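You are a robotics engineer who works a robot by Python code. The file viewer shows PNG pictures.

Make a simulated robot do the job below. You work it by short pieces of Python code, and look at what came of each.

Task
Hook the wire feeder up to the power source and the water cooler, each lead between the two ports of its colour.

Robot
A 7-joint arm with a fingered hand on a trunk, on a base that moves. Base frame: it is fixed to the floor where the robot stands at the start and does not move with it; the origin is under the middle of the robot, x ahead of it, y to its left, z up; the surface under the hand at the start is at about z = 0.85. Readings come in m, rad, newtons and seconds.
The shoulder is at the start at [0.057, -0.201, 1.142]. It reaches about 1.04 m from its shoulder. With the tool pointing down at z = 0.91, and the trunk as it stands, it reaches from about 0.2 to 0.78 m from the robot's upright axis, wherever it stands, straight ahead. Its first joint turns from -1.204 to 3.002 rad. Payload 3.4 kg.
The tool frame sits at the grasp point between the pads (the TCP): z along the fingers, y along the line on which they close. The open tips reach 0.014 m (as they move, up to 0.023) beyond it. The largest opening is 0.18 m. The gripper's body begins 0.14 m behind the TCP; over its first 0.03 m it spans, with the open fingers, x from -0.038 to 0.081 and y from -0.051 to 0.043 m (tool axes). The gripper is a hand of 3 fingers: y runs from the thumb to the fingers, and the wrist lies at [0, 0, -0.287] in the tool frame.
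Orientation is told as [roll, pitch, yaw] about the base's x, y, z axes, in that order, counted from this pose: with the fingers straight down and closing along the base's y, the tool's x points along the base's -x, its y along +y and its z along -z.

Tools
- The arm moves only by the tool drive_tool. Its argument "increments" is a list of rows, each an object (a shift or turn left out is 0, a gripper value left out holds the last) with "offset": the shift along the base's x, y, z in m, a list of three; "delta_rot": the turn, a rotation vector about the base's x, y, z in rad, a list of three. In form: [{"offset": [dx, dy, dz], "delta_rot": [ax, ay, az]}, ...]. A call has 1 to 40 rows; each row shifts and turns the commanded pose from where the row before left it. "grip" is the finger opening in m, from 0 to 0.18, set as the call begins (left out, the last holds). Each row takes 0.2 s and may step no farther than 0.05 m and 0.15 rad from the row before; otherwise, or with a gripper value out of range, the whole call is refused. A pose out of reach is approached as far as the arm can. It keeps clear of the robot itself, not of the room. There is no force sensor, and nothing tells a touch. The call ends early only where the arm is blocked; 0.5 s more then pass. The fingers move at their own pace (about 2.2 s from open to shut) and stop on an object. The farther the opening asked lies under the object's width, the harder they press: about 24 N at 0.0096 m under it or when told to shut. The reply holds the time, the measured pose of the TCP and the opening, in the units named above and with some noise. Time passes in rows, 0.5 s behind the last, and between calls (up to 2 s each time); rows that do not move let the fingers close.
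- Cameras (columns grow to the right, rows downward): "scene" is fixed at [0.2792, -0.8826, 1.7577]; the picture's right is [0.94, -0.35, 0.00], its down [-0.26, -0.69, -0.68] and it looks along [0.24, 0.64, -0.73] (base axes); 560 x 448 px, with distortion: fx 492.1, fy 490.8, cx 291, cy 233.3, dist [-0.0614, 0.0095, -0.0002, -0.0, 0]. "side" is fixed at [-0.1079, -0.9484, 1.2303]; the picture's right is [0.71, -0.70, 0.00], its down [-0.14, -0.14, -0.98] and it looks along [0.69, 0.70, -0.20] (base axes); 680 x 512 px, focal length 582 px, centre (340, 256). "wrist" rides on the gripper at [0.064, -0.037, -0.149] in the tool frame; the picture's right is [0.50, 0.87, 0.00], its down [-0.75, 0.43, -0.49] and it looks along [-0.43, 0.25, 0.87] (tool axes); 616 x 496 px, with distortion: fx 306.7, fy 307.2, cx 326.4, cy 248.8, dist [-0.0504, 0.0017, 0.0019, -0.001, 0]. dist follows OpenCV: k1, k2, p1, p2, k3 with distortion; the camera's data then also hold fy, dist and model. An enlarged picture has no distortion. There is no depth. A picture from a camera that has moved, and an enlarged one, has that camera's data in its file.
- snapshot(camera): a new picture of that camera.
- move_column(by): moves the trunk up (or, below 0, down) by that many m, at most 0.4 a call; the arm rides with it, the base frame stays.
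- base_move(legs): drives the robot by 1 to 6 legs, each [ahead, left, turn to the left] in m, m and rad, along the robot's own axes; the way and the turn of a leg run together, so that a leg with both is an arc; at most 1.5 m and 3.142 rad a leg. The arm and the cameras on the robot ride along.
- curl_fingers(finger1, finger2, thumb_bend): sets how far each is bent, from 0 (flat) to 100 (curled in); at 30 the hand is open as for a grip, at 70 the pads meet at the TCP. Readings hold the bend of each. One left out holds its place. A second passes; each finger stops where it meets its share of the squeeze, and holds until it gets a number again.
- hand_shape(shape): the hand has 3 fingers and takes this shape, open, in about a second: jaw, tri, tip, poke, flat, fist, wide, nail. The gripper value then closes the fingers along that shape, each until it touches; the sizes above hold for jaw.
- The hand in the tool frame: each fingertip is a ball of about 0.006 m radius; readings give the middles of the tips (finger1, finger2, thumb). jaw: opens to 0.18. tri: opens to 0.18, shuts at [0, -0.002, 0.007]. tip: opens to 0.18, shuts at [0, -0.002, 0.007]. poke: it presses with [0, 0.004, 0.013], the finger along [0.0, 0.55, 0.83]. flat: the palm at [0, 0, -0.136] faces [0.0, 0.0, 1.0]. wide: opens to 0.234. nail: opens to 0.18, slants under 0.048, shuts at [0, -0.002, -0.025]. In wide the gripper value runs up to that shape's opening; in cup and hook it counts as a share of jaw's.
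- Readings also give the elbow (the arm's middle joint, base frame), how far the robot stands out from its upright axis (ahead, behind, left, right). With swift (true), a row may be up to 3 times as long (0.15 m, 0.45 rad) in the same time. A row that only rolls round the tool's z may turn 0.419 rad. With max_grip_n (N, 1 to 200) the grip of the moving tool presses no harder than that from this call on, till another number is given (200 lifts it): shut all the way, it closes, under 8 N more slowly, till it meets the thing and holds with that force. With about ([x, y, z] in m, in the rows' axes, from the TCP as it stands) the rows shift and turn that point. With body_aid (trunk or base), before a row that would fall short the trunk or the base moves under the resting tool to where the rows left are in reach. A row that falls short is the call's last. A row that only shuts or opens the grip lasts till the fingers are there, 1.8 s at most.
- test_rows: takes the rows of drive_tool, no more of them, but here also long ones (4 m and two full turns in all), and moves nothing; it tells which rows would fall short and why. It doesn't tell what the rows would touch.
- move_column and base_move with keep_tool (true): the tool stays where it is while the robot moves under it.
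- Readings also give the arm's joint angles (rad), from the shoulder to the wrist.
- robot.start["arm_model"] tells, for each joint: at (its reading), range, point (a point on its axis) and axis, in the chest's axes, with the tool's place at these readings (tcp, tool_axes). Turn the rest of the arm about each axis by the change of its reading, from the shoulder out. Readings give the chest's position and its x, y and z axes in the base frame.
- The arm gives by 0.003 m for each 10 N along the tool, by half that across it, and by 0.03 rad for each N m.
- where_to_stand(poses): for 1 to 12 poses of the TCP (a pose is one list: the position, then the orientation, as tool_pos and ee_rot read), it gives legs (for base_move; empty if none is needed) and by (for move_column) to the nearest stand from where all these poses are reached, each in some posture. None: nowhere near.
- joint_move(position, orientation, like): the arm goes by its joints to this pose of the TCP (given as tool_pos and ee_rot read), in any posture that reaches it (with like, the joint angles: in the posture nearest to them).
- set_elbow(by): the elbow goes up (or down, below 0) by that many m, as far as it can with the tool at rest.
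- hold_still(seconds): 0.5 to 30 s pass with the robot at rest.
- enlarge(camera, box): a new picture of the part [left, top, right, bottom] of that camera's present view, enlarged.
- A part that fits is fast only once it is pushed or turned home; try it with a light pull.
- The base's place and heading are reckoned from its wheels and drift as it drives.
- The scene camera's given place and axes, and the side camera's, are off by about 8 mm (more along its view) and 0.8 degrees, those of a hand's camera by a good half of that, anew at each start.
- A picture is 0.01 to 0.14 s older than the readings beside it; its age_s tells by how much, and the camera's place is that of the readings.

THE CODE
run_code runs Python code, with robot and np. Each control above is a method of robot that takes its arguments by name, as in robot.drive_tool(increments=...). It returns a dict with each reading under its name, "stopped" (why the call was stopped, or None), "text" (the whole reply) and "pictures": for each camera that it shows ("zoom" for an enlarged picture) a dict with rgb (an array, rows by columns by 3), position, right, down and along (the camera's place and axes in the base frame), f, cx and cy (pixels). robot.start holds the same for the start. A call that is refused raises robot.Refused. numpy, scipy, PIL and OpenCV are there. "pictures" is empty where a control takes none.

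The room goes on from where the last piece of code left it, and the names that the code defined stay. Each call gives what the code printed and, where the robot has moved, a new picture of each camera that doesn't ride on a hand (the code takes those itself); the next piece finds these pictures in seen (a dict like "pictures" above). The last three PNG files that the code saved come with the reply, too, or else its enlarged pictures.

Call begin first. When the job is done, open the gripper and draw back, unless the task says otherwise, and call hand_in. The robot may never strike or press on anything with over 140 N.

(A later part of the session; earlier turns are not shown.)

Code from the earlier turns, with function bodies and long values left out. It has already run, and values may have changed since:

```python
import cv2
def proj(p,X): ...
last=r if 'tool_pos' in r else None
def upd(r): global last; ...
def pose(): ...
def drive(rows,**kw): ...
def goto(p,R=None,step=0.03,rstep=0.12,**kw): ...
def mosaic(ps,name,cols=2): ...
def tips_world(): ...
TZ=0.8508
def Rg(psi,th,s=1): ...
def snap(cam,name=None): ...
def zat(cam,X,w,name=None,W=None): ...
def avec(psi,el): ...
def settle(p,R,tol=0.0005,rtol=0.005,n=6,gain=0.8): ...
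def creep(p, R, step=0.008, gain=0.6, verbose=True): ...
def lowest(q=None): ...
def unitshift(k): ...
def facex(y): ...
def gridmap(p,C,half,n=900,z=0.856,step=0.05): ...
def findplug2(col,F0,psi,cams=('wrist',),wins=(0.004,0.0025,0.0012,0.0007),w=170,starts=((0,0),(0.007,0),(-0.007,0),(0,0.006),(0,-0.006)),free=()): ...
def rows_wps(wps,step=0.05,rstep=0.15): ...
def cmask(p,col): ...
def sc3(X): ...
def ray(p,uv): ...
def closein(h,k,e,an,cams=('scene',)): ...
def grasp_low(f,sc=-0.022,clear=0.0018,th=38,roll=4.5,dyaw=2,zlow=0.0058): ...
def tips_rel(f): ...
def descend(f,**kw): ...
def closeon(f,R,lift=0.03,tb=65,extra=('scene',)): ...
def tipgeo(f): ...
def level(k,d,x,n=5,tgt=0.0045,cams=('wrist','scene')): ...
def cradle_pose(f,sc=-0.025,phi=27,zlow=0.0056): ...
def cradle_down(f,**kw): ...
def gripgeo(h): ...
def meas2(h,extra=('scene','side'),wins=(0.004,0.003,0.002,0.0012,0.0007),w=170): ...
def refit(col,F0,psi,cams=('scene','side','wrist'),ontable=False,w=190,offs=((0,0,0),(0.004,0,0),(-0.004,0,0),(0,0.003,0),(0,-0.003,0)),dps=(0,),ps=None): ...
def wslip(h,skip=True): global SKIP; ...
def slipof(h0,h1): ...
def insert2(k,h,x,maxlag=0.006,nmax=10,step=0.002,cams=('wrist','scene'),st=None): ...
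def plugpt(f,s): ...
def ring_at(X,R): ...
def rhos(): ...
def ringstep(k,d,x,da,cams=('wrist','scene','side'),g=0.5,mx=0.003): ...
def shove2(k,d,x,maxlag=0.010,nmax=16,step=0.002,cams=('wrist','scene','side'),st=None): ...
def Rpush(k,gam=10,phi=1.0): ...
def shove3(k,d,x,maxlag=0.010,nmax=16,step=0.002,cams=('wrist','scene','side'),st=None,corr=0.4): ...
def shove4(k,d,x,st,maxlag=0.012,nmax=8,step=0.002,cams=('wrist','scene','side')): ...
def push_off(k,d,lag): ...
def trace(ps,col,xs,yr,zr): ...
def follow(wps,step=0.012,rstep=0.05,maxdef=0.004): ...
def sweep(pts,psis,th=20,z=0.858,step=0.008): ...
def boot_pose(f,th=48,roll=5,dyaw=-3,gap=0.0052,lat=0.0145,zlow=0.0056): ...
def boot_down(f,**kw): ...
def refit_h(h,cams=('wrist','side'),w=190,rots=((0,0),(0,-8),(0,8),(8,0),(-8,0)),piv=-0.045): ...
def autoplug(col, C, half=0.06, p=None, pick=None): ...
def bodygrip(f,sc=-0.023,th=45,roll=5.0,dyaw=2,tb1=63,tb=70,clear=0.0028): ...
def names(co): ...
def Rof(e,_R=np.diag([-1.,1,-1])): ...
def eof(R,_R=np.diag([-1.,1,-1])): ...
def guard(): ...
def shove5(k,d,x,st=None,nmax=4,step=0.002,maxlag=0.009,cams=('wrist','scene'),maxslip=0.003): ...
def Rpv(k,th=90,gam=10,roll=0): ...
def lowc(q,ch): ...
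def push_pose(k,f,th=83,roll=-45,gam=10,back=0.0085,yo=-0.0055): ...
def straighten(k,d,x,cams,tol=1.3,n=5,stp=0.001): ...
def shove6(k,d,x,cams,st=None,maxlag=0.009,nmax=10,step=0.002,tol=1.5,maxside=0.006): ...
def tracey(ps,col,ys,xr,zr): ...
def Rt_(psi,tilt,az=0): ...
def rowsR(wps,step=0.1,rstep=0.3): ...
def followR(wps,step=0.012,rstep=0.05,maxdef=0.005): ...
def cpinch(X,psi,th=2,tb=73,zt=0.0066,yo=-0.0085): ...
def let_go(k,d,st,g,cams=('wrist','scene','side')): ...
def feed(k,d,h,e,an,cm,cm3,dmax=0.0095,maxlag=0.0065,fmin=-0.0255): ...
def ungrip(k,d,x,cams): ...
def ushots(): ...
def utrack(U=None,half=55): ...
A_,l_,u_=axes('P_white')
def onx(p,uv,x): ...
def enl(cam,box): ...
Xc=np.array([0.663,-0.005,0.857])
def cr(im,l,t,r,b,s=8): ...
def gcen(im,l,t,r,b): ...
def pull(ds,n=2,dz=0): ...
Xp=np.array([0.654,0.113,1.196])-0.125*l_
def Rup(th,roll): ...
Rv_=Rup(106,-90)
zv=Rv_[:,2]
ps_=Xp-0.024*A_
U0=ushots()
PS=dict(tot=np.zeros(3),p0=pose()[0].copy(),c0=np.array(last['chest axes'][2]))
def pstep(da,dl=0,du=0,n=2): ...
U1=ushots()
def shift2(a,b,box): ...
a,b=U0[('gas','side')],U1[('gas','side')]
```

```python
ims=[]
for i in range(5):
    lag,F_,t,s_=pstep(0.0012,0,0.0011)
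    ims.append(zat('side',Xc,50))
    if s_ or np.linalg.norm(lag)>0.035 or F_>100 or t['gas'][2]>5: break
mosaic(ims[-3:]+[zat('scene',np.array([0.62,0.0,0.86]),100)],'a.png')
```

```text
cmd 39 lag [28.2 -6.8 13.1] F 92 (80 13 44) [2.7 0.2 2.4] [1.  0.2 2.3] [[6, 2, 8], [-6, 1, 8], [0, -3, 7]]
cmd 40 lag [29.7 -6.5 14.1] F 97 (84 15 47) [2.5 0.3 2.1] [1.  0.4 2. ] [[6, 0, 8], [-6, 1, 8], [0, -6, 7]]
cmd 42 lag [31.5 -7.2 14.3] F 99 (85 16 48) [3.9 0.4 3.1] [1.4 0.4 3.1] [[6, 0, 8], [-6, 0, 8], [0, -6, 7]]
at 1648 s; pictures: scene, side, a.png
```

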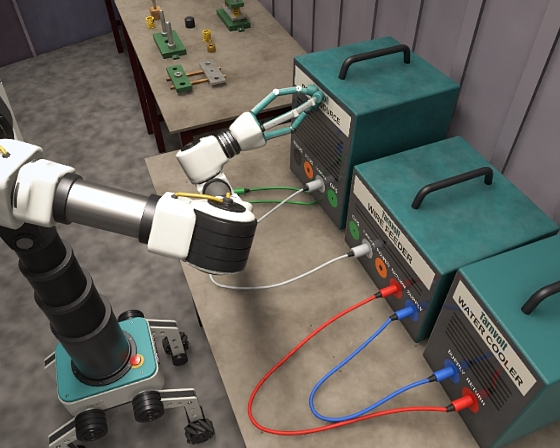

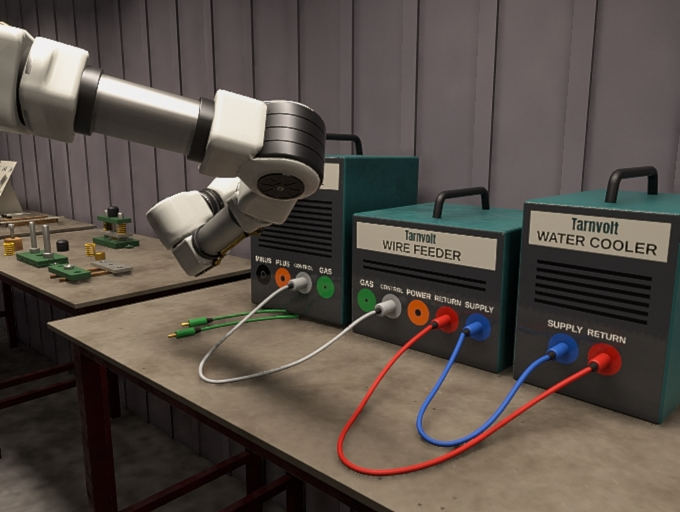

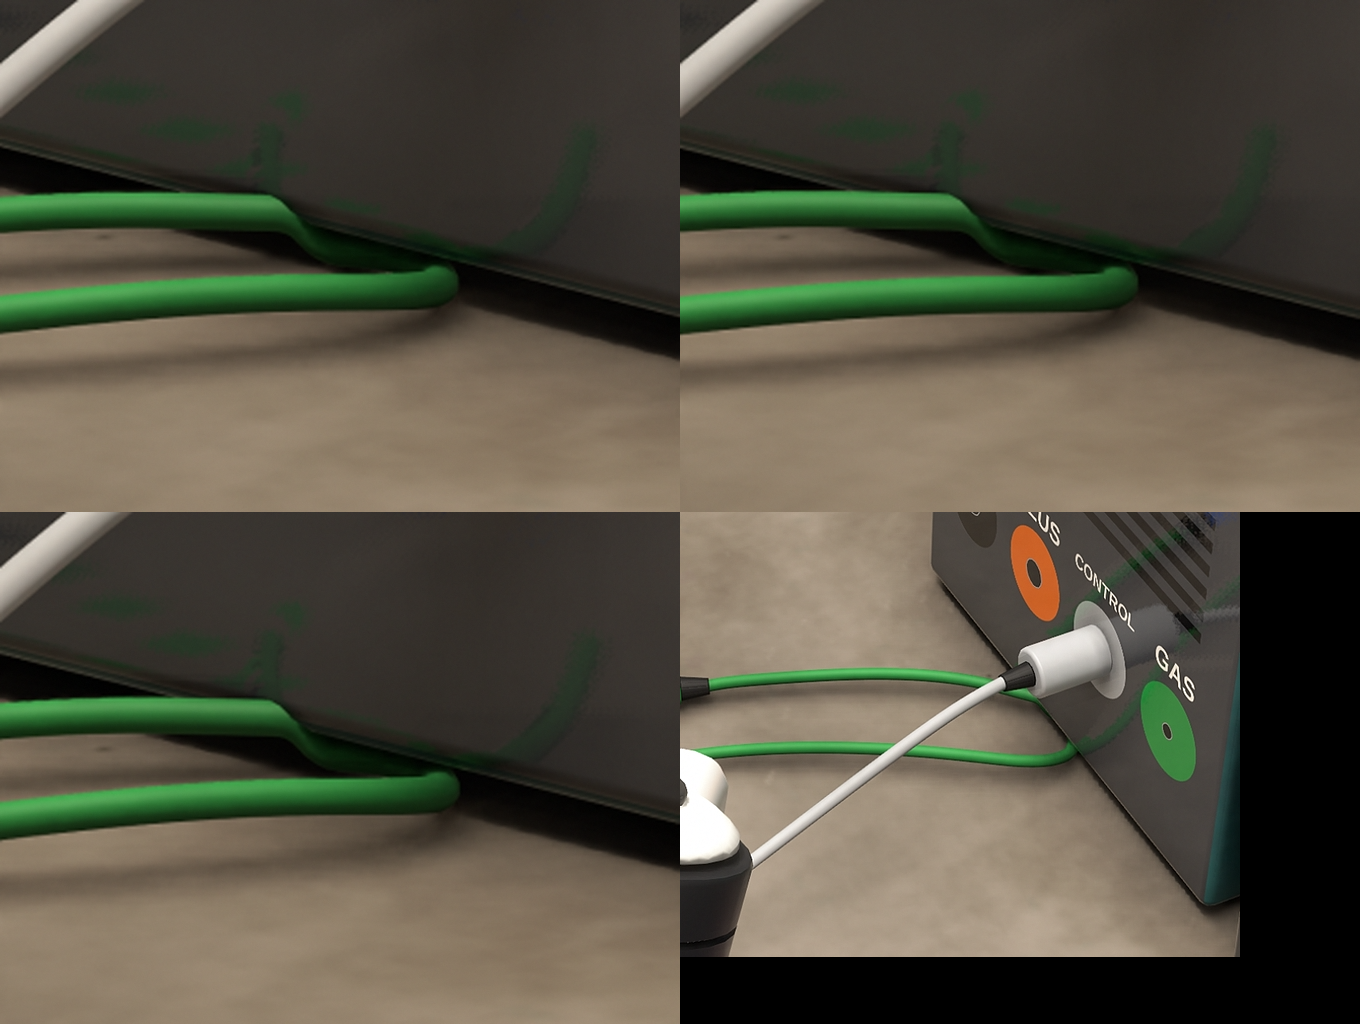

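```python
ims=[]
for i in range(3):
    upd(robot.hold_still(seconds=1.5))
    lag,F_,t,s_=pstep(0,0,0,n=1);print(last['chest axes'][2],last['tool_pos'],last['ee_rot'])
    ims.append(zat('side',Xc,36))
mosaic(ims[-2:]+[zat('scene',Xc,36),zat('wrist',Xc,80)],'a.png');print(proj(snap('wrist'),Xc))
```

```text
cmd 42 lag [31.5 -7.2 14.3] F 98 (85 15 48) [4.3 0.6 3.5] [1.6 0.5 3.4] [[6, 0, 8], [-6, 0, 8], [0, -6, 7]]
[0.0061, -0.0053, 1.0] [0.6565, -0.0119, 1.1647] [1.821, 0.003, -1.436]
cmd 42 lag [31.5 -7.2 14.3] F 98 (85 15 48) [4.3 0.6 3.5] [1.6 0.5 3.4] [[6, 0, 8], [-6, 0, 8], [0, -6, 7]]
[0.0061, -0.0053, 1.0] [0.6565, -0.0119, 1.1647] [1.821, 0.003, -1.436]
cmd 42 lag [31.5 -7.2 14.3] F 98 (85 15 48) [4.3 0.6 3.5] [1.6 0.5 3.4] [[6, 0, 8], [-6, 0, 8], [0, -6, 7]]
[0.0061, -0.0053, 1.0] [0.6565, -0.0119, 1.1647] [1.821, 0.003, -1.436]
[-11422.7251  -4717.944 ]
at 1654 s; pictures: scene, side, a.png
```

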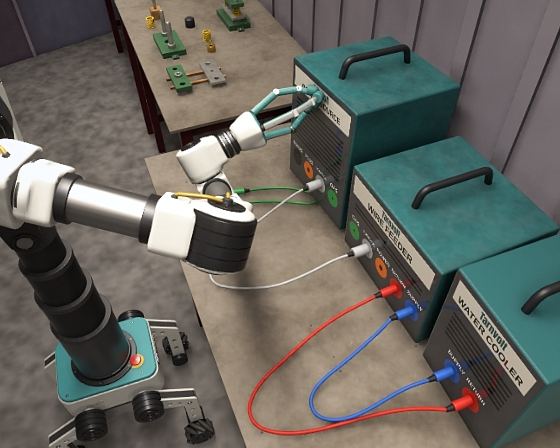

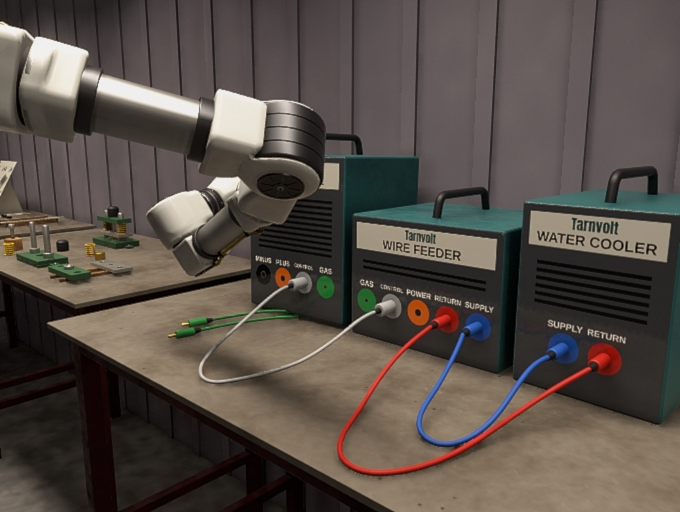

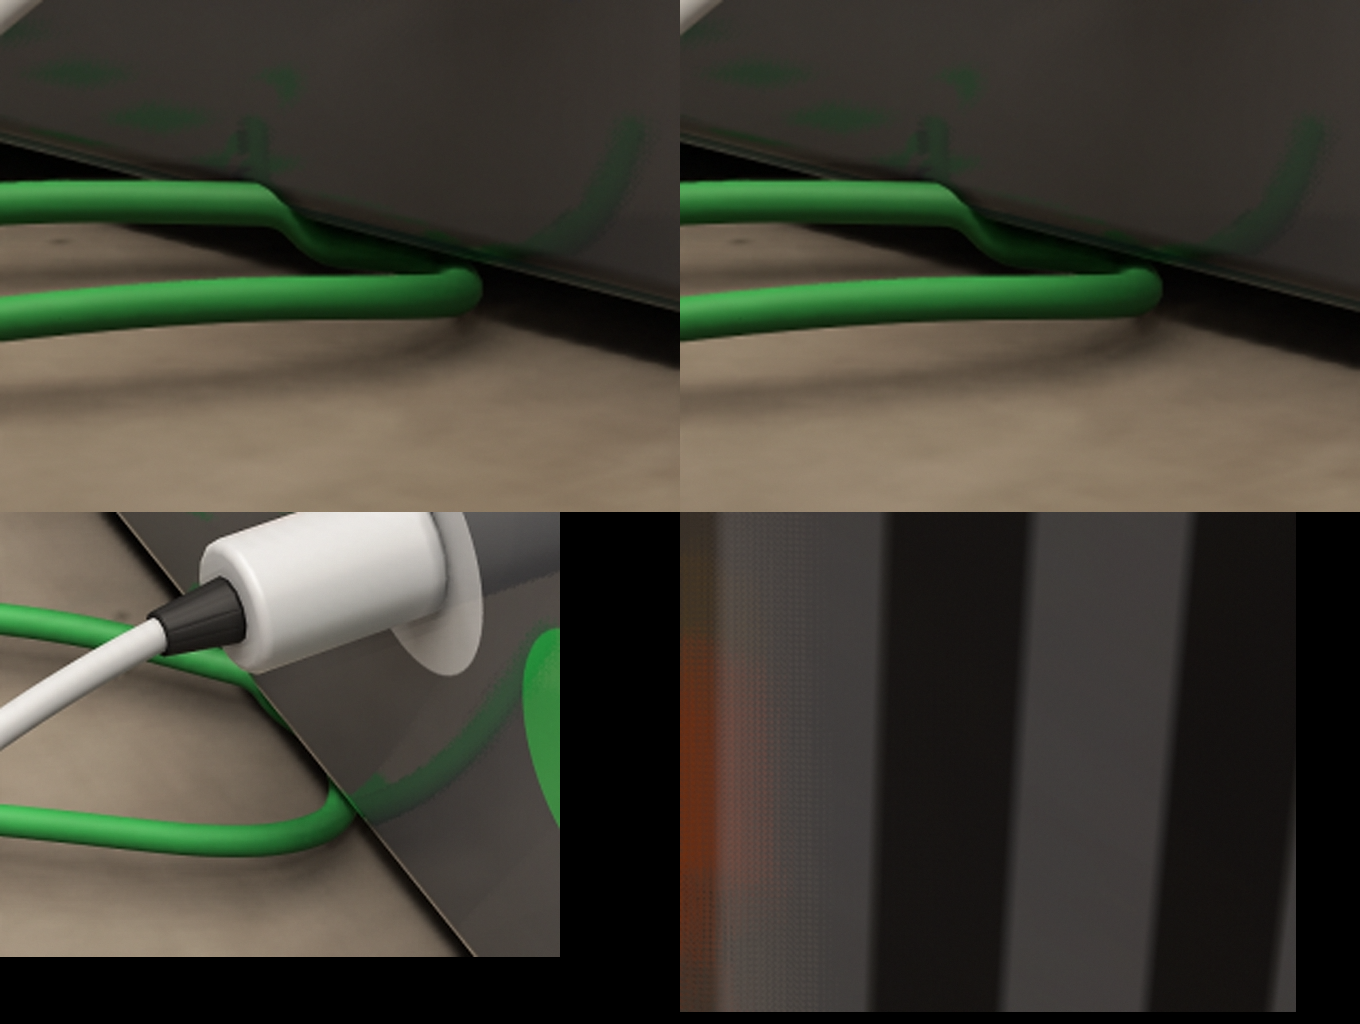

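```python
ims=[]
for i in range(8):
    lag,F_,t,s_=pstep(0.0011,0,0.0011)
    ims.append(zat('side',Xc,50))
    if s_ or np.linalg.norm(lag)>0.038 or F_>104 or t['gas'][2]>9: break
mosaic(ims[-5::2]+[zat('scene',np.array([0.62,0.0,0.86]),100)],'a.png')
```

```text
cmd 43 lag [30.2 -6.7 12.6] F 92 (80 17 42) [5.4 0.9 4.4] [2.2 0.8 4.2] [[6, 0, 8], [-6, 0, 8], [0, -6, 7]]
cmd 44 lag [29.9 -6.7 12.7] F 93 (80 18 42) [7.3 1.1 5.9] [2.9 1.  5.6] [[6, 0, 8], [-6, 0, 8], [0, -6, 7]]
cmd 45 lag [30.9 -6.7 13.7] F 96 (82 20 46) [7.7 1.  6.3] [3.1 1.1 6.1] [[6, 0, 8], [-6, 0, 8], [0, -6, 7]]
cmd 46 lag [27.8 -6.2 13.4] F 94 (80 18 45) [9.8 1.4 8. ] [4.  1.5 7.7] [[6, 0, 8], [-7, 1, 8], [0, -6, 7]]
cmd 47 lag [28.  -7.  13.7] F 94 (79 18 46) [11.2  1.4  9.1] [4.6 1.8 8.8] [[6, 0, 8], [-7, 1, 8], [0, -6, 7]]
cmd 48 lag [28.2 -6.2 13. ] F 89 (76 18 43) [12.1  1.4  9.9] [5.  1.9 9.6] [[6, 0, 8], [-6, 0, 8], [0, -6, 7]]
at 1658 s; pictures: scene, side, a.png
```

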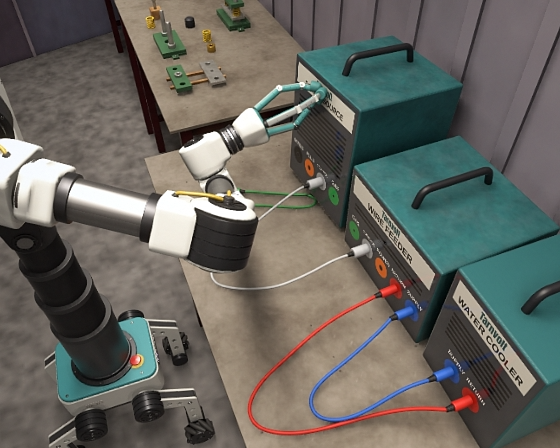

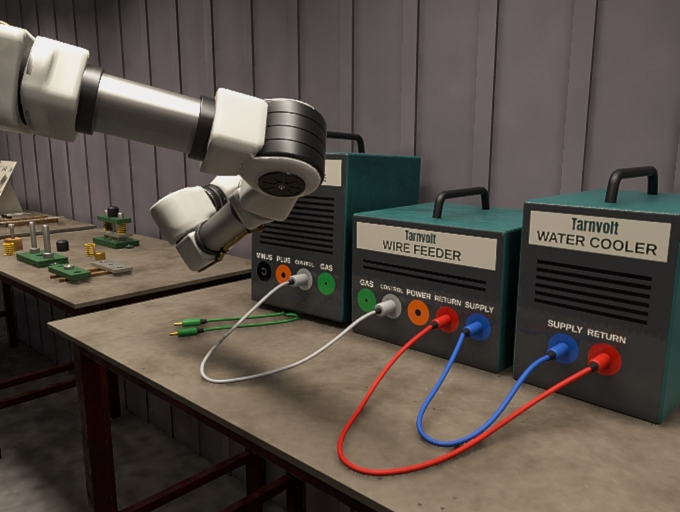

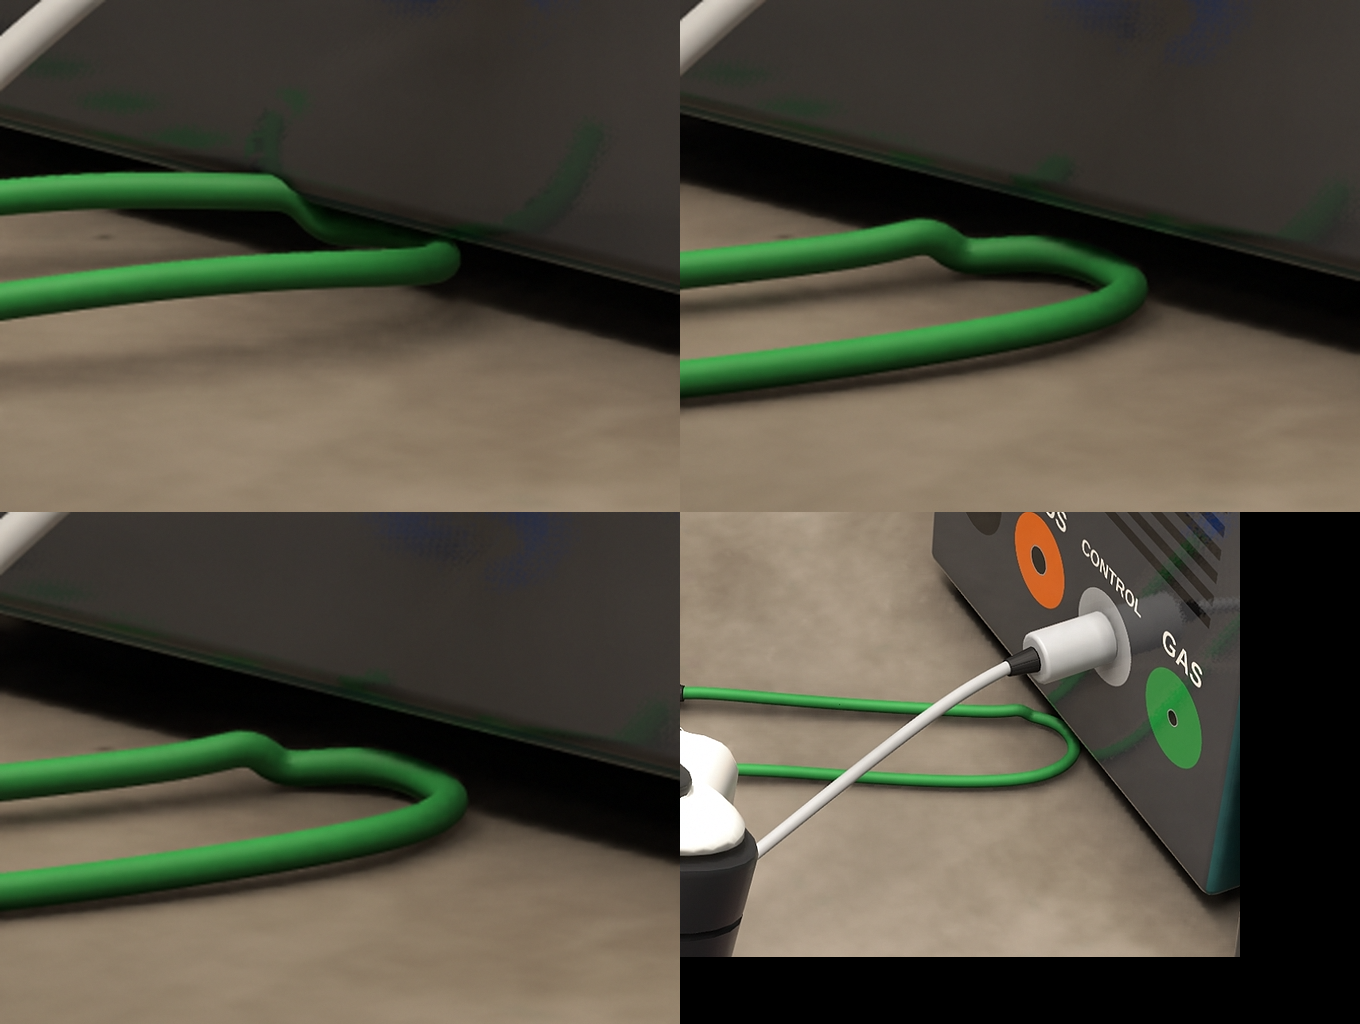

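```python
def edgeview():
    outs=[]
    for cam,w in (('scene',50),('side',60)):
        p=zat(cam,np.array([0.655,-0.015,0.854]),w)
        C=np.array([0.655,-0.015]);half=0.035;n=560
        im=gridmap(p,C,half,n=n,z=TZ+0.0035,step=0.01).copy()
        pts=[(int((facex(y)-0.001-C[0]+half)/(2*half)*n),int((C[1]+half-y)/(2*half)*n)) for y in (-0.05,0.02)]
        cv2.line(im,pts[0],pts[1],(255,0,0),1);outs.append(im)
    return outs
mosaic(edgeview(),'a.png')
```

```text
at 1658 s; pictures: a.png
```

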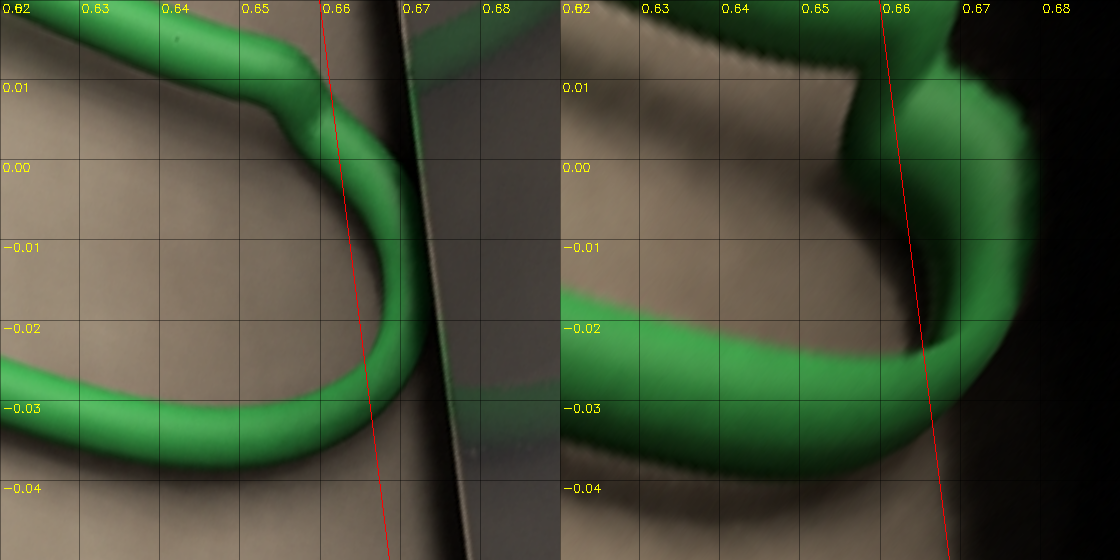

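```python
for i in range(8):
    lag,F_,t,s_=pstep(-0.0016,0,-0.0014)
i0=zat('side',Xc,50)
while A_@PS['tot']>0.002:
    fr_=min(1,0.005/(A_@PS['tot']));lag,F_,t,s_=pstep(-fr_*(A_@PS['tot']),-fr_*(l_@PS['tot']),-fr_*(u_@PS['tot']))
goto(pose()[0]-0.04*zv,step=0.012)
print(utrack(),unitshift('P_white'))
mosaic([i0,zat('side',Xc,50)]+edgeview(),'a.png')
```

```text
cmd 47 lag [27.7 -5.8 12.5] F 90 (77 19 42) [11.5  1.3  9.6] [4.6 1.5 9.3] [[6, 0, 8], [-6, 0, 8], [0, -6, 7]]
cmd 45 lag [28.6 -6.8 12.8] F 91 (78 20 43) [9.2 1.  7.7] [3.6 1.1 7.5] [[6, 0, 8], [-6, 0, 8], [0, -6, 7]]
cmd 43 lag [30.8 -6.7 14.1] F 95 (80 22 47) [6.7 0.6 5.8] [2.8 1.  5.6] [[6, 0, 7], [-6, 0, 8], [0, -6, 7]]
cmd 42 lag [29.4 -7.  14.6] F 98 (83 20 49) [5.1 0.6 4.3] [2.  0.6 4.2] [[6, 0, 7], [-6, 0, 8], [0, -6, 7]]
cmd 40 lag [29.3 -6.7 13.3] F 93 (79 19 44) [3.3 0.5 2.7] [1.2 0.3 2.5] [[6, 0, 7], [-6, 0, 8], [0, -6, 7]]
cmd 39 lag [28.  -6.7 12.2] F 89 (77 18 41) [2.8 0.3 2.4] [1.1 0.2 2.2] [[6, 0, 7], [-6, 0, 8], [0, -6, 7]]
cmd 37 lag [26.5 -7.1 12.6] F 89 (76 18 42) [2.  0.3 1.6] [0.8 0.2 1.5] [[6, 0, 7], [-6, 0, 8], [0, -6, 7]]
cmd 35 lag [25.5 -6.6 11. ] F 82 (72 15 37) [2.  0.3 1.5] [0.8 0.2 1.4] [[6, 1, 8], [-5, 1, 8], [0, -6, 7]]
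cmd 30 lag [18.  -5.2 10.7] F 64 (53 4 36) [1.3 0.1 1.1] [0.6 0.2 1. ] [[7, 10, 6], [-6, 5, 5], [0, -5, 4]]
cmd 25 lag [16.8 -5.7  7.9] F 52 (45 5 26) [1.3 0.1 1. ] [0.7 0.2 0.9] [[7, 4, 8], [-6, 3, 9], [0, -4, 8]]
cmd 20 lag [11.4 -4.3  2.1] F 27 (26 2 7) [0.8 0.1 0.6] [ 0.4 -0.   0.5] [[6, 2, 7], [-5, 6, 8], [0, -6, 7]]
cmd 15 lag [ 8.4 -3.7  1.3] F 13 (12 1 4) [0.6 0.  0.5] [ 0.3 -0.1  0.5] [[7, 5, 8], [-7, 5, 8], [1, -4, 8]]
cmd 10 lag [ 3.8 -3.1 -1.2] F 6 (5 0 -4) [ 0.1 -0.1  0. ] [0.2 0.1 0. ] [[6, 5, 8], [-6, 4, 8], [0, -5, 9]]
cmd 5 lag [ 0.5 -0.8 -0.3] F 3 (-3 1 -1) [0.2 0.  0. ] [ 0.2  0.1 -0. ] [[7, 3, 8], [-6, 4, 8], [0, -5, 9]]
cmd 0 lag [-0.6 -1.4 -1.4] F 7 (-5 0 -5) [0.2 0.  0. ] [ 0.2  0.1 -0. ] [[7, 3, 8], [-6, 2, 8], [0, -7, 8]]
at [ 0.608  -0.0171  1.1449] err [-0.0012  0.0006 -0.0002] rot err 0.003 open 0.0
{'fr': array([0.2, 0.1, 0. ]), 'rr': array([ 0.,  0., -0.]), 'gas': array([ 0.2,  0.1, -0. ])} [ 0.1 -0.7  1.9]
at 1671 s; pictures: scene, side, a.png
```

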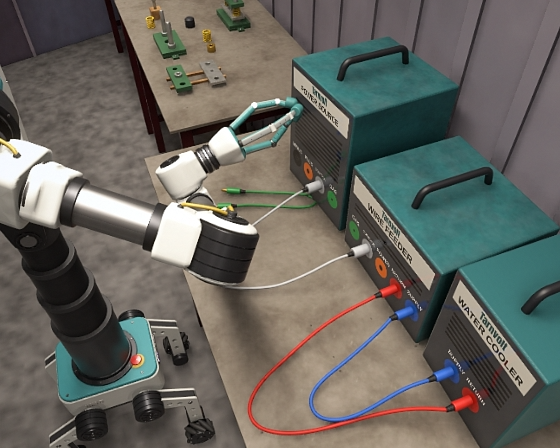

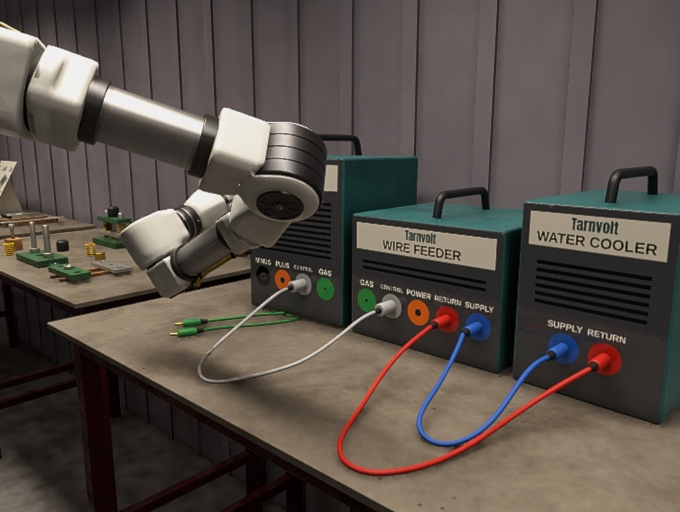

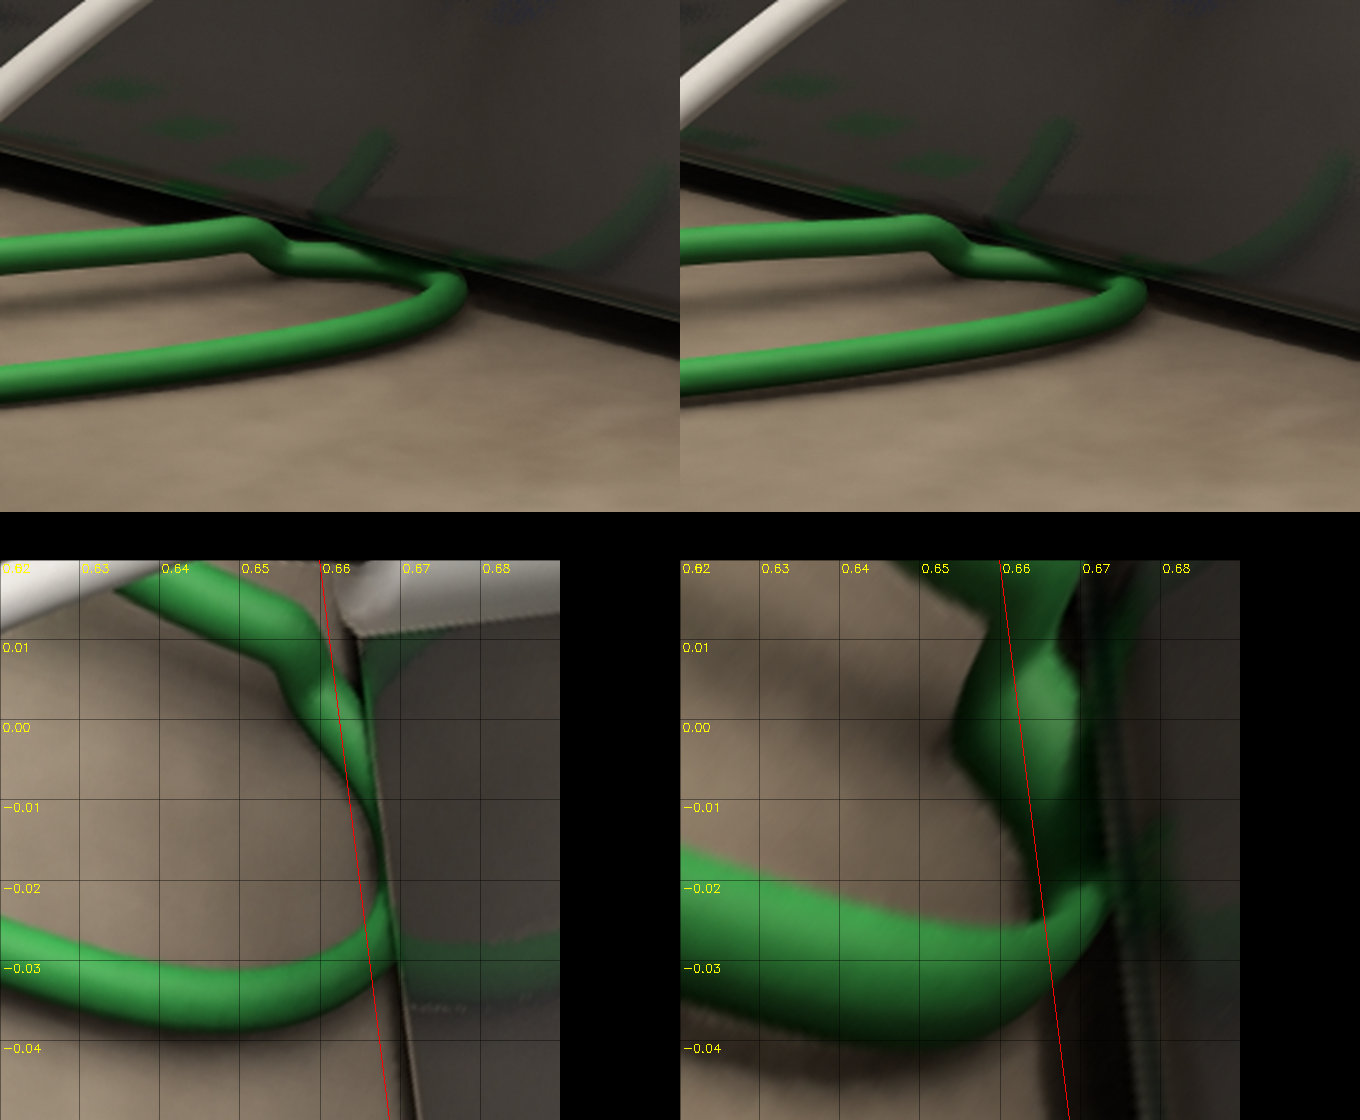

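```python
followR([([0.57,0.0,1.13],Rup(80,-45)),([0.53,0.02,1.11],Rg(25,45))],step=0.02,rstep=0.1)
upd(robot.curl_fingers(finger1=70,finger2=70,thumb_bend=61))
goto([0.52,0.06,1.03],Rg(90,10),step=0.025,rstep=0.12)
goto([0.51,0.065,0.94],Rg(160,0),step=0.025,rstep=0.12);print(last['joint angles'],lowest())
W_=snap('wrist')
out=autoplug('green',[0.46,0.05,0],half=0.07,p=W_)
mosaic([W_,gridmap(W_,[0.53,0.04],0.15,n=600,z=0.857,step=0.02)],'a.png')
```

```text
at [ 0.571  -0.0009  1.1302] err [ 0.001  -0.0009  0.0002] rot err 0.003 open 0.0
   finger give 0.0 [ 1.14  0.59 -1.77  2.32 -0.39 -1.65  2.43] {'elbow': 0.21, 'wrist': 0.261, 'fore': 0.211}
at [0.5289 0.0213 1.1098] err [-0.0011  0.0013 -0.0002] rot err 0.004 open 0.0
   finger give 0.0 [ 1.06  0.58 -1.2   2.46  0.58 -1.67  2.7 ] {'elbow': 0.202, 'wrist': 0.393, 'fore': 0.365}
at [0.5195 0.0605 1.0284] err [-0.0005  0.0005 -0.0016] rot err 0.005 open 0.0161
at [0.5099 0.0662 0.9404] err [-0.0001  0.0012  0.0004] rot err 0.003 open 0.0161
[1.333, 0.291, -1.496, 1.827, 1.335, -1.635, 0.297] {'elbow': 0.269, 'wrist': 0.309, 'fore': 0.323}
blob [0.4779 0.0846 0.8584] axis 154 area 608 [16. 37.]
blob [0.439  0.0362 0.8584] axis 162 area 577 [15. 37.]
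at 1683 s; pictures: scene, side, a.png
```

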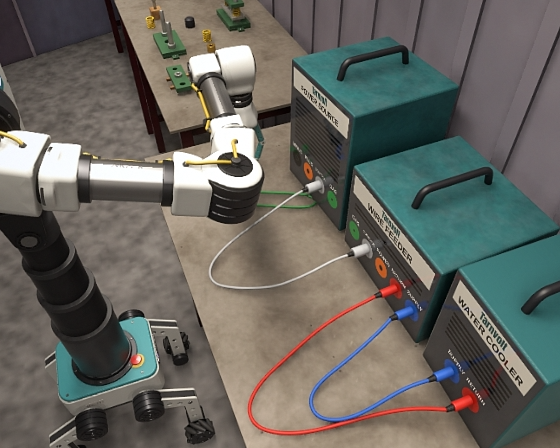

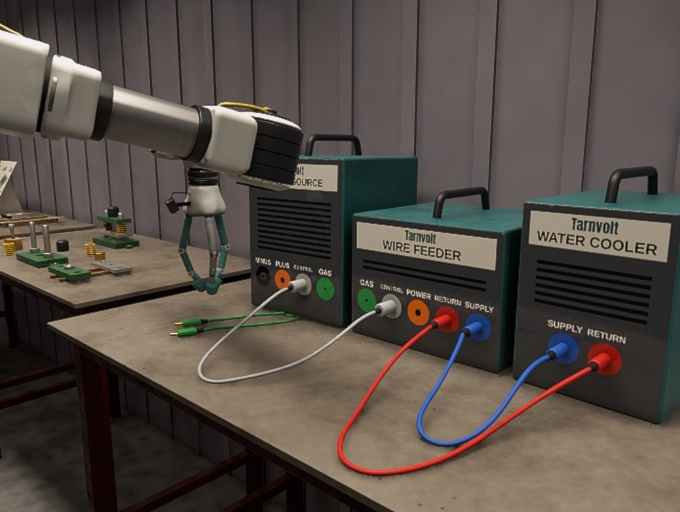

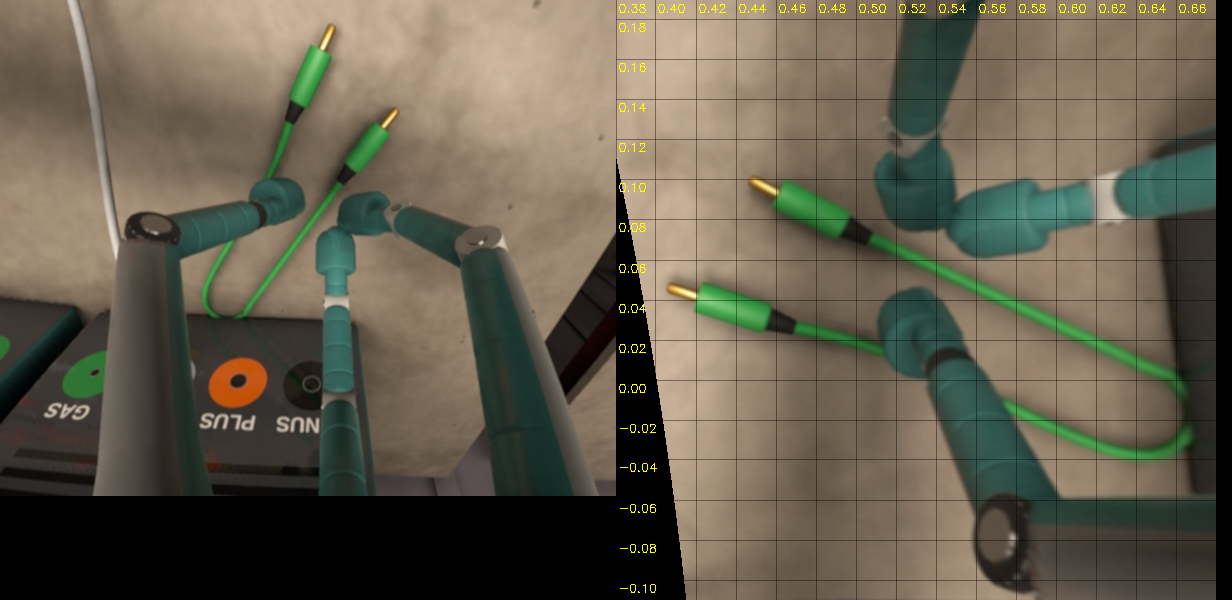

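```python
def bootpinch(f,sc=-0.051,tilt=3,az=0):
    psi_=f['psi']%360;a_=avec(np.radians(psi_),0)
    upd(robot.curl_fingers(finger1=70,finger2=70,thumb_bend=62))
    Re=Rt_(psi_,tilt,az);Cc=f['F']+sc*a_;Cc[2]=TZ+0.0082
    pe=Cc-Re@np.array([0,-0.008,0.0075])
    goto(pe+[0,0,0.028],Re,step=0.02,rstep=0.12)
    creep(pe,Re,step=0.008,verbose=False);settle(pe,Re,tol=0.0008,n=2,gain=0.6)
    print(tips_rel(f))
    upd(robot.curl_fingers(thumb_bend=72))
    drive([{'offset':[0,0,0.001]}]);upd(robot.curl_fingers(thumb_bend=72));print(last['fingertips'],last['bend'],tips_rel(f))
    return zat('wrist',Cc,200)
def swingstrand(E,a1,shrink,psi1,n=4,tilt=6,az=-20):
    pc,Rc=pose();off=np.array([0,0.002,0.0075]);Pn=pc+Rc@off;E=np.array([E[0],E[1],0])
    rad=np.hypot(*(Pn-E)[:2]);a0=np.degrees(np.arctan2(*(Pn-E)[1::-1]))%360;zP=Pn[2]+0.002;psi0=np.degrees(np.arctan2(Rc[1,0],Rc[0,0]))%360
    print('rad %.3f a0 %.0f psi0 %.0f'%(rad,a0,psi0))
    for t in np.arange(1,n+1)/n:
        R_=Rt_(psi0+(psi1-psi0)*t,tilt*t,az);X_=E+(rad-0.003-rad*shrink*t*t)*avec(np.radians(a0+(a1-a0)*t),0);X_[2]=zP
        goto(X_-R_@off,R_,step=0.01,rstep=0.08)
    print(last['fingertips'])
def setdown():
    dz=TZ+0.0082-tips_world()[:,2].min();drive([{'offset':[0,0,dz/2]}]*2)
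    upd(robot.curl_fingers(thumb_bend=62));drive([{'offset':[0,0,0.01]}]*6)
fg,o=findplug2('green',out[0][0]+0.018*avec(np.radians(154),0),154,cams=('wrist','side'))
i0=bootpinch(fg)
swingstrand((0.660,0.003),113,0.06,92)
i1=snap('wrist')
setdown()
goto([0.53,0.09,0.95],Rg(140,0),step=0.025,rstep=0.12)
W_=snap('wrist')
mosaic([i0,i1,W_,gridmap(W_,[0.55,0.07],0.15,n=600,z=0.857,step=0.02)],'a.png')
```

```text
F [0.4607 0.0924 0.8605] psi 153.9 el -0.0 n [215, 208] med 0.14 {'r': 0.0076, 'Lb': 0.0361, 'rp': 0.0028, 'Lp': 0.0155, 'rb0': 0.0056, 'rb1': 0.004, 'Lboot': 0.0128, 'id': 4.0}
at [0.5091 0.0741 0.8944] err [-0.0005 -0.003  -0.0003] rot err 0.003 open 0.0141
settled 1 err mm [ 0.7  1.7 -0.8] rot [ 0.    -0.    -0.009]
[[-44.5, -9.4, 0.5], [-56.6, -8.7, 1.3], [-51.3, 19.3, 2.1]]
[[0.0068, 0.0094, 0.0088], [-0.0053, 0.0095, 0.0085], [0.0, -0.0059, 0.0059]] [68.0, 69.0, 69.0] [[-44.4, -15.5, 0.3], [-56.5, -15.6, 1.2], [-51.2, -0.1, 3.2]]
rad 0.167 a0 154 psi0 154
at [0.5247 0.1015 0.8677] err [-0.0024  0.0027 -0.0019] rot err 0.002 open 0.0009
at [0.5491 0.1184 0.8712] err [ 0.002  -0.0012  0.0016] rot err 0.005 open 0.0009
at [0.5715 0.1352 0.8694] err [ 0.0006 -0.     -0.0001] rot err 0.002 open 0.0009
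at [0.5952 0.1441 0.8684] err [-0.0019 -0.0009 -0.001 ] rot err 0.006 open 0.0008
[[0.0068, 0.0094, 0.0088], [-0.0053, 0.0095, 0.0085], [0.0002, -0.0055, 0.0065]]
at [0.5282 0.0898 0.9506] err [-0.0018 -0.0002  0.0006] rot err 0.006 open 0.0133
at 1702 s; pictures: scene, side, a.png
```

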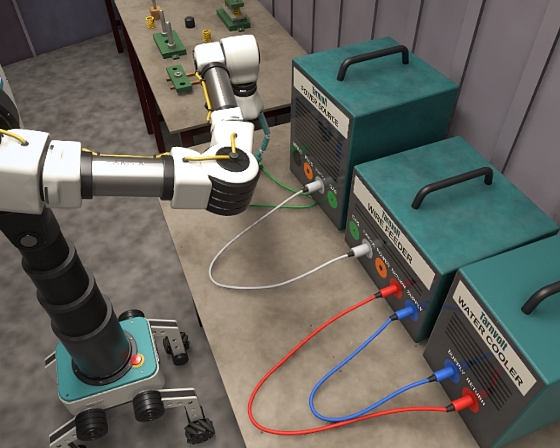

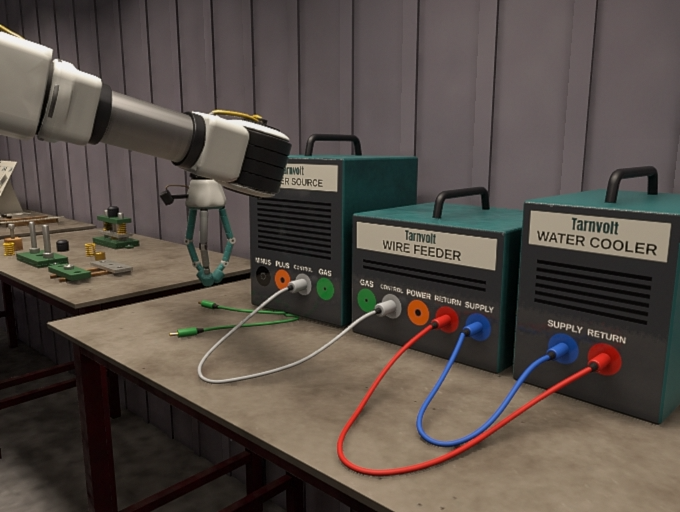

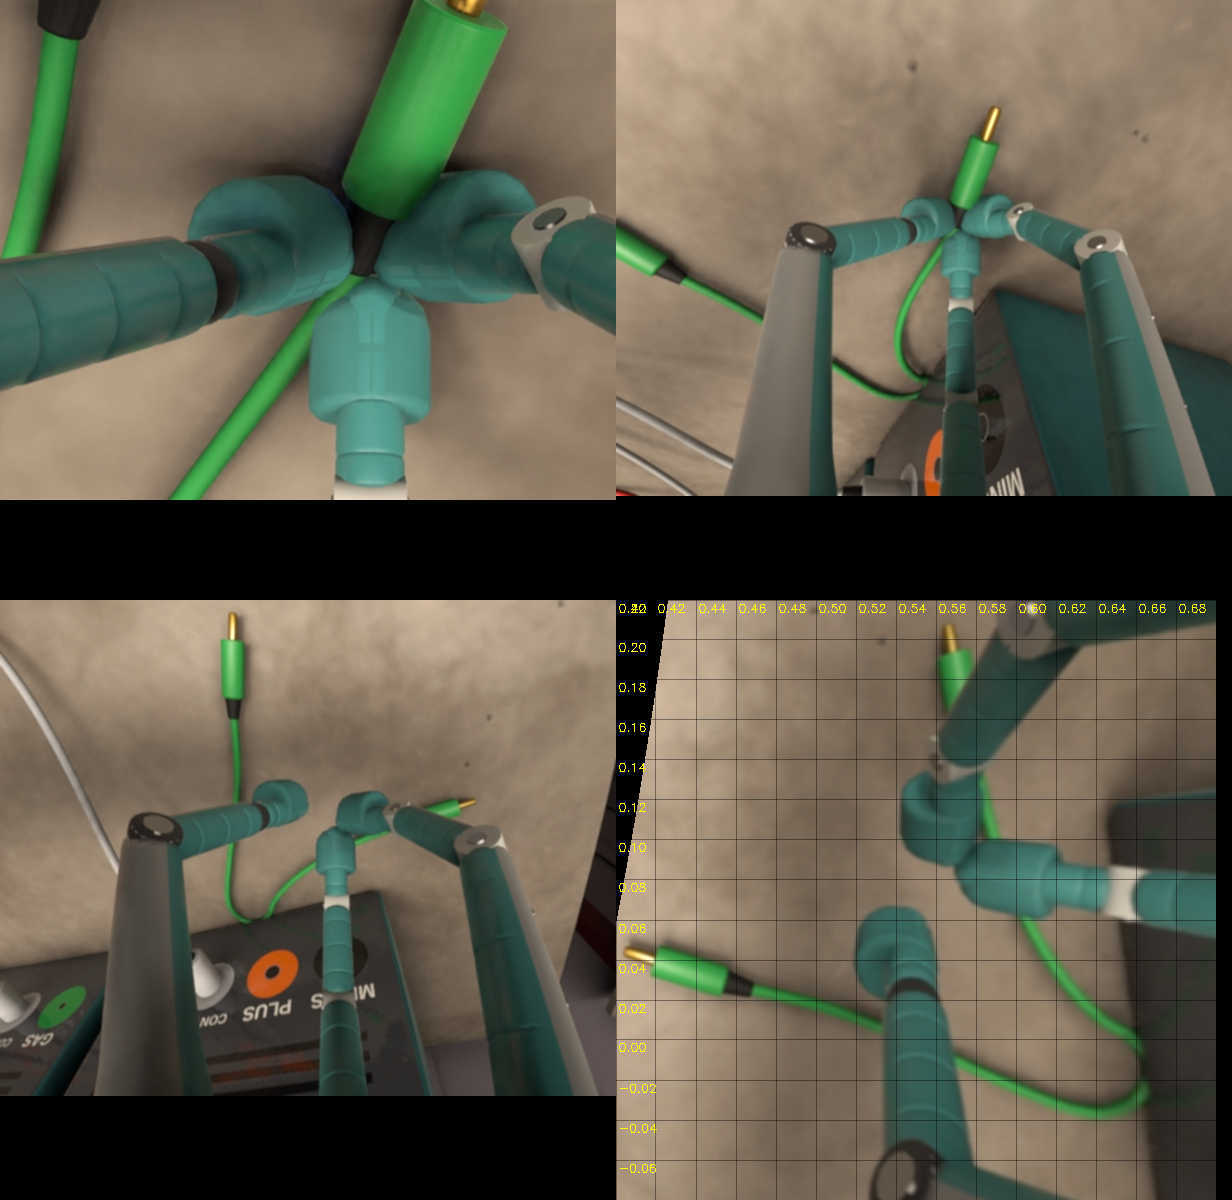

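```python
fg,o=findplug2('green',out[1][0]+0.018*avec(np.radians(162),0),162,cams=('wrist','side'))
goto([0.49,0.04,0.93],Rg(160,0),step=0.025,rstep=0.12)
i0=bootpinch(fg)
swingstrand((0.650,-0.035),121,0.06,96,tilt=0)
i1=snap('wrist')
setdown()
goto([0.52,0.03,0.97],Rg(120,0),step=0.025,rstep=0.12)
W_=snap('wrist')
goto([0.50,-0.02,1.04],Rg(70,15),step=0.025,rstep=0.12)
mosaic([i0,i1,gridmap(snap('wrist'),[0.57,0.07],0.15,n=600,z=0.857,step=0.02),gridmap(W_,[0.57,0.07],0.15,n=600,z=0.857,step=0.02)],'a.png')
```

```text
F [0.4201 0.0407 0.8608] psi 162.8 el 0.1 n [229, 194] med 0.12 {'r': 0.0076, 'Lb': 0.0361, 'rp': 0.0028, 'Lp': 0.0155, 'rb0': 0.0056, 'rb1': 0.004, 'Lboot': 0.0128, 'id': 4.0}
at [0.489  0.0396 0.9295] err [-0.001  -0.0004 -0.0005] rot err 0.006 open 0.0133
at [0.4723 0.0333 0.8964] err [0.0015 0.     0.0018] rot err 0.002 open 0.0133
settled 1 err mm [-0.1 -0.   0.5] rot [ 0.004  0.005 -0.001]
[[-45.0, -11.0, -0.6], [-57.0, -11.4, 0.3], [-50.8, 16.8, 0.7]]
[[0.0059, 0.0085, 0.0091], [-0.0049, 0.0077, 0.008], [0.0007, -0.0071, 0.0067]] [68.0, 69.0, 69.0] [[-46.4, -16.3, -0.6], [-57.1, -15.5, 1.1], [-51.5, -0.6, 1.9]]
rad 0.190 a0 159 psi0 163
at [0.4879 0.0579 0.8687] err [-0.0007 -0.0011 -0.0004] rot err 0.006 open 0.0016
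at [0.5064 0.0829 0.8721] err [-0.0012  0.      0.003 ] rot err 0.002 open 0.0016
at [0.5338 0.1025 0.8665] err [ 0.0029  0.0005 -0.0026] rot err 0.004 open 0.0016
at [0.5556 0.1173 0.8692] err [-0.0018  0.0017  0.0001] rot err 0.004 open 0.0016
[[0.0059, 0.0085, 0.0091], [-0.0049, 0.0077, 0.008], [0.0007, -0.0071, 0.0067]]
at [0.5185 0.0325 0.9714] err [-0.0015  0.0025  0.0014] rot err 0.005 open 0.0129
at [ 0.4984 -0.0214  1.0391] err [-0.0016 -0.0014 -0.0009] rot err 0.011 open 0.0129
at 1725 s; pictures: scene, side, a.png
```

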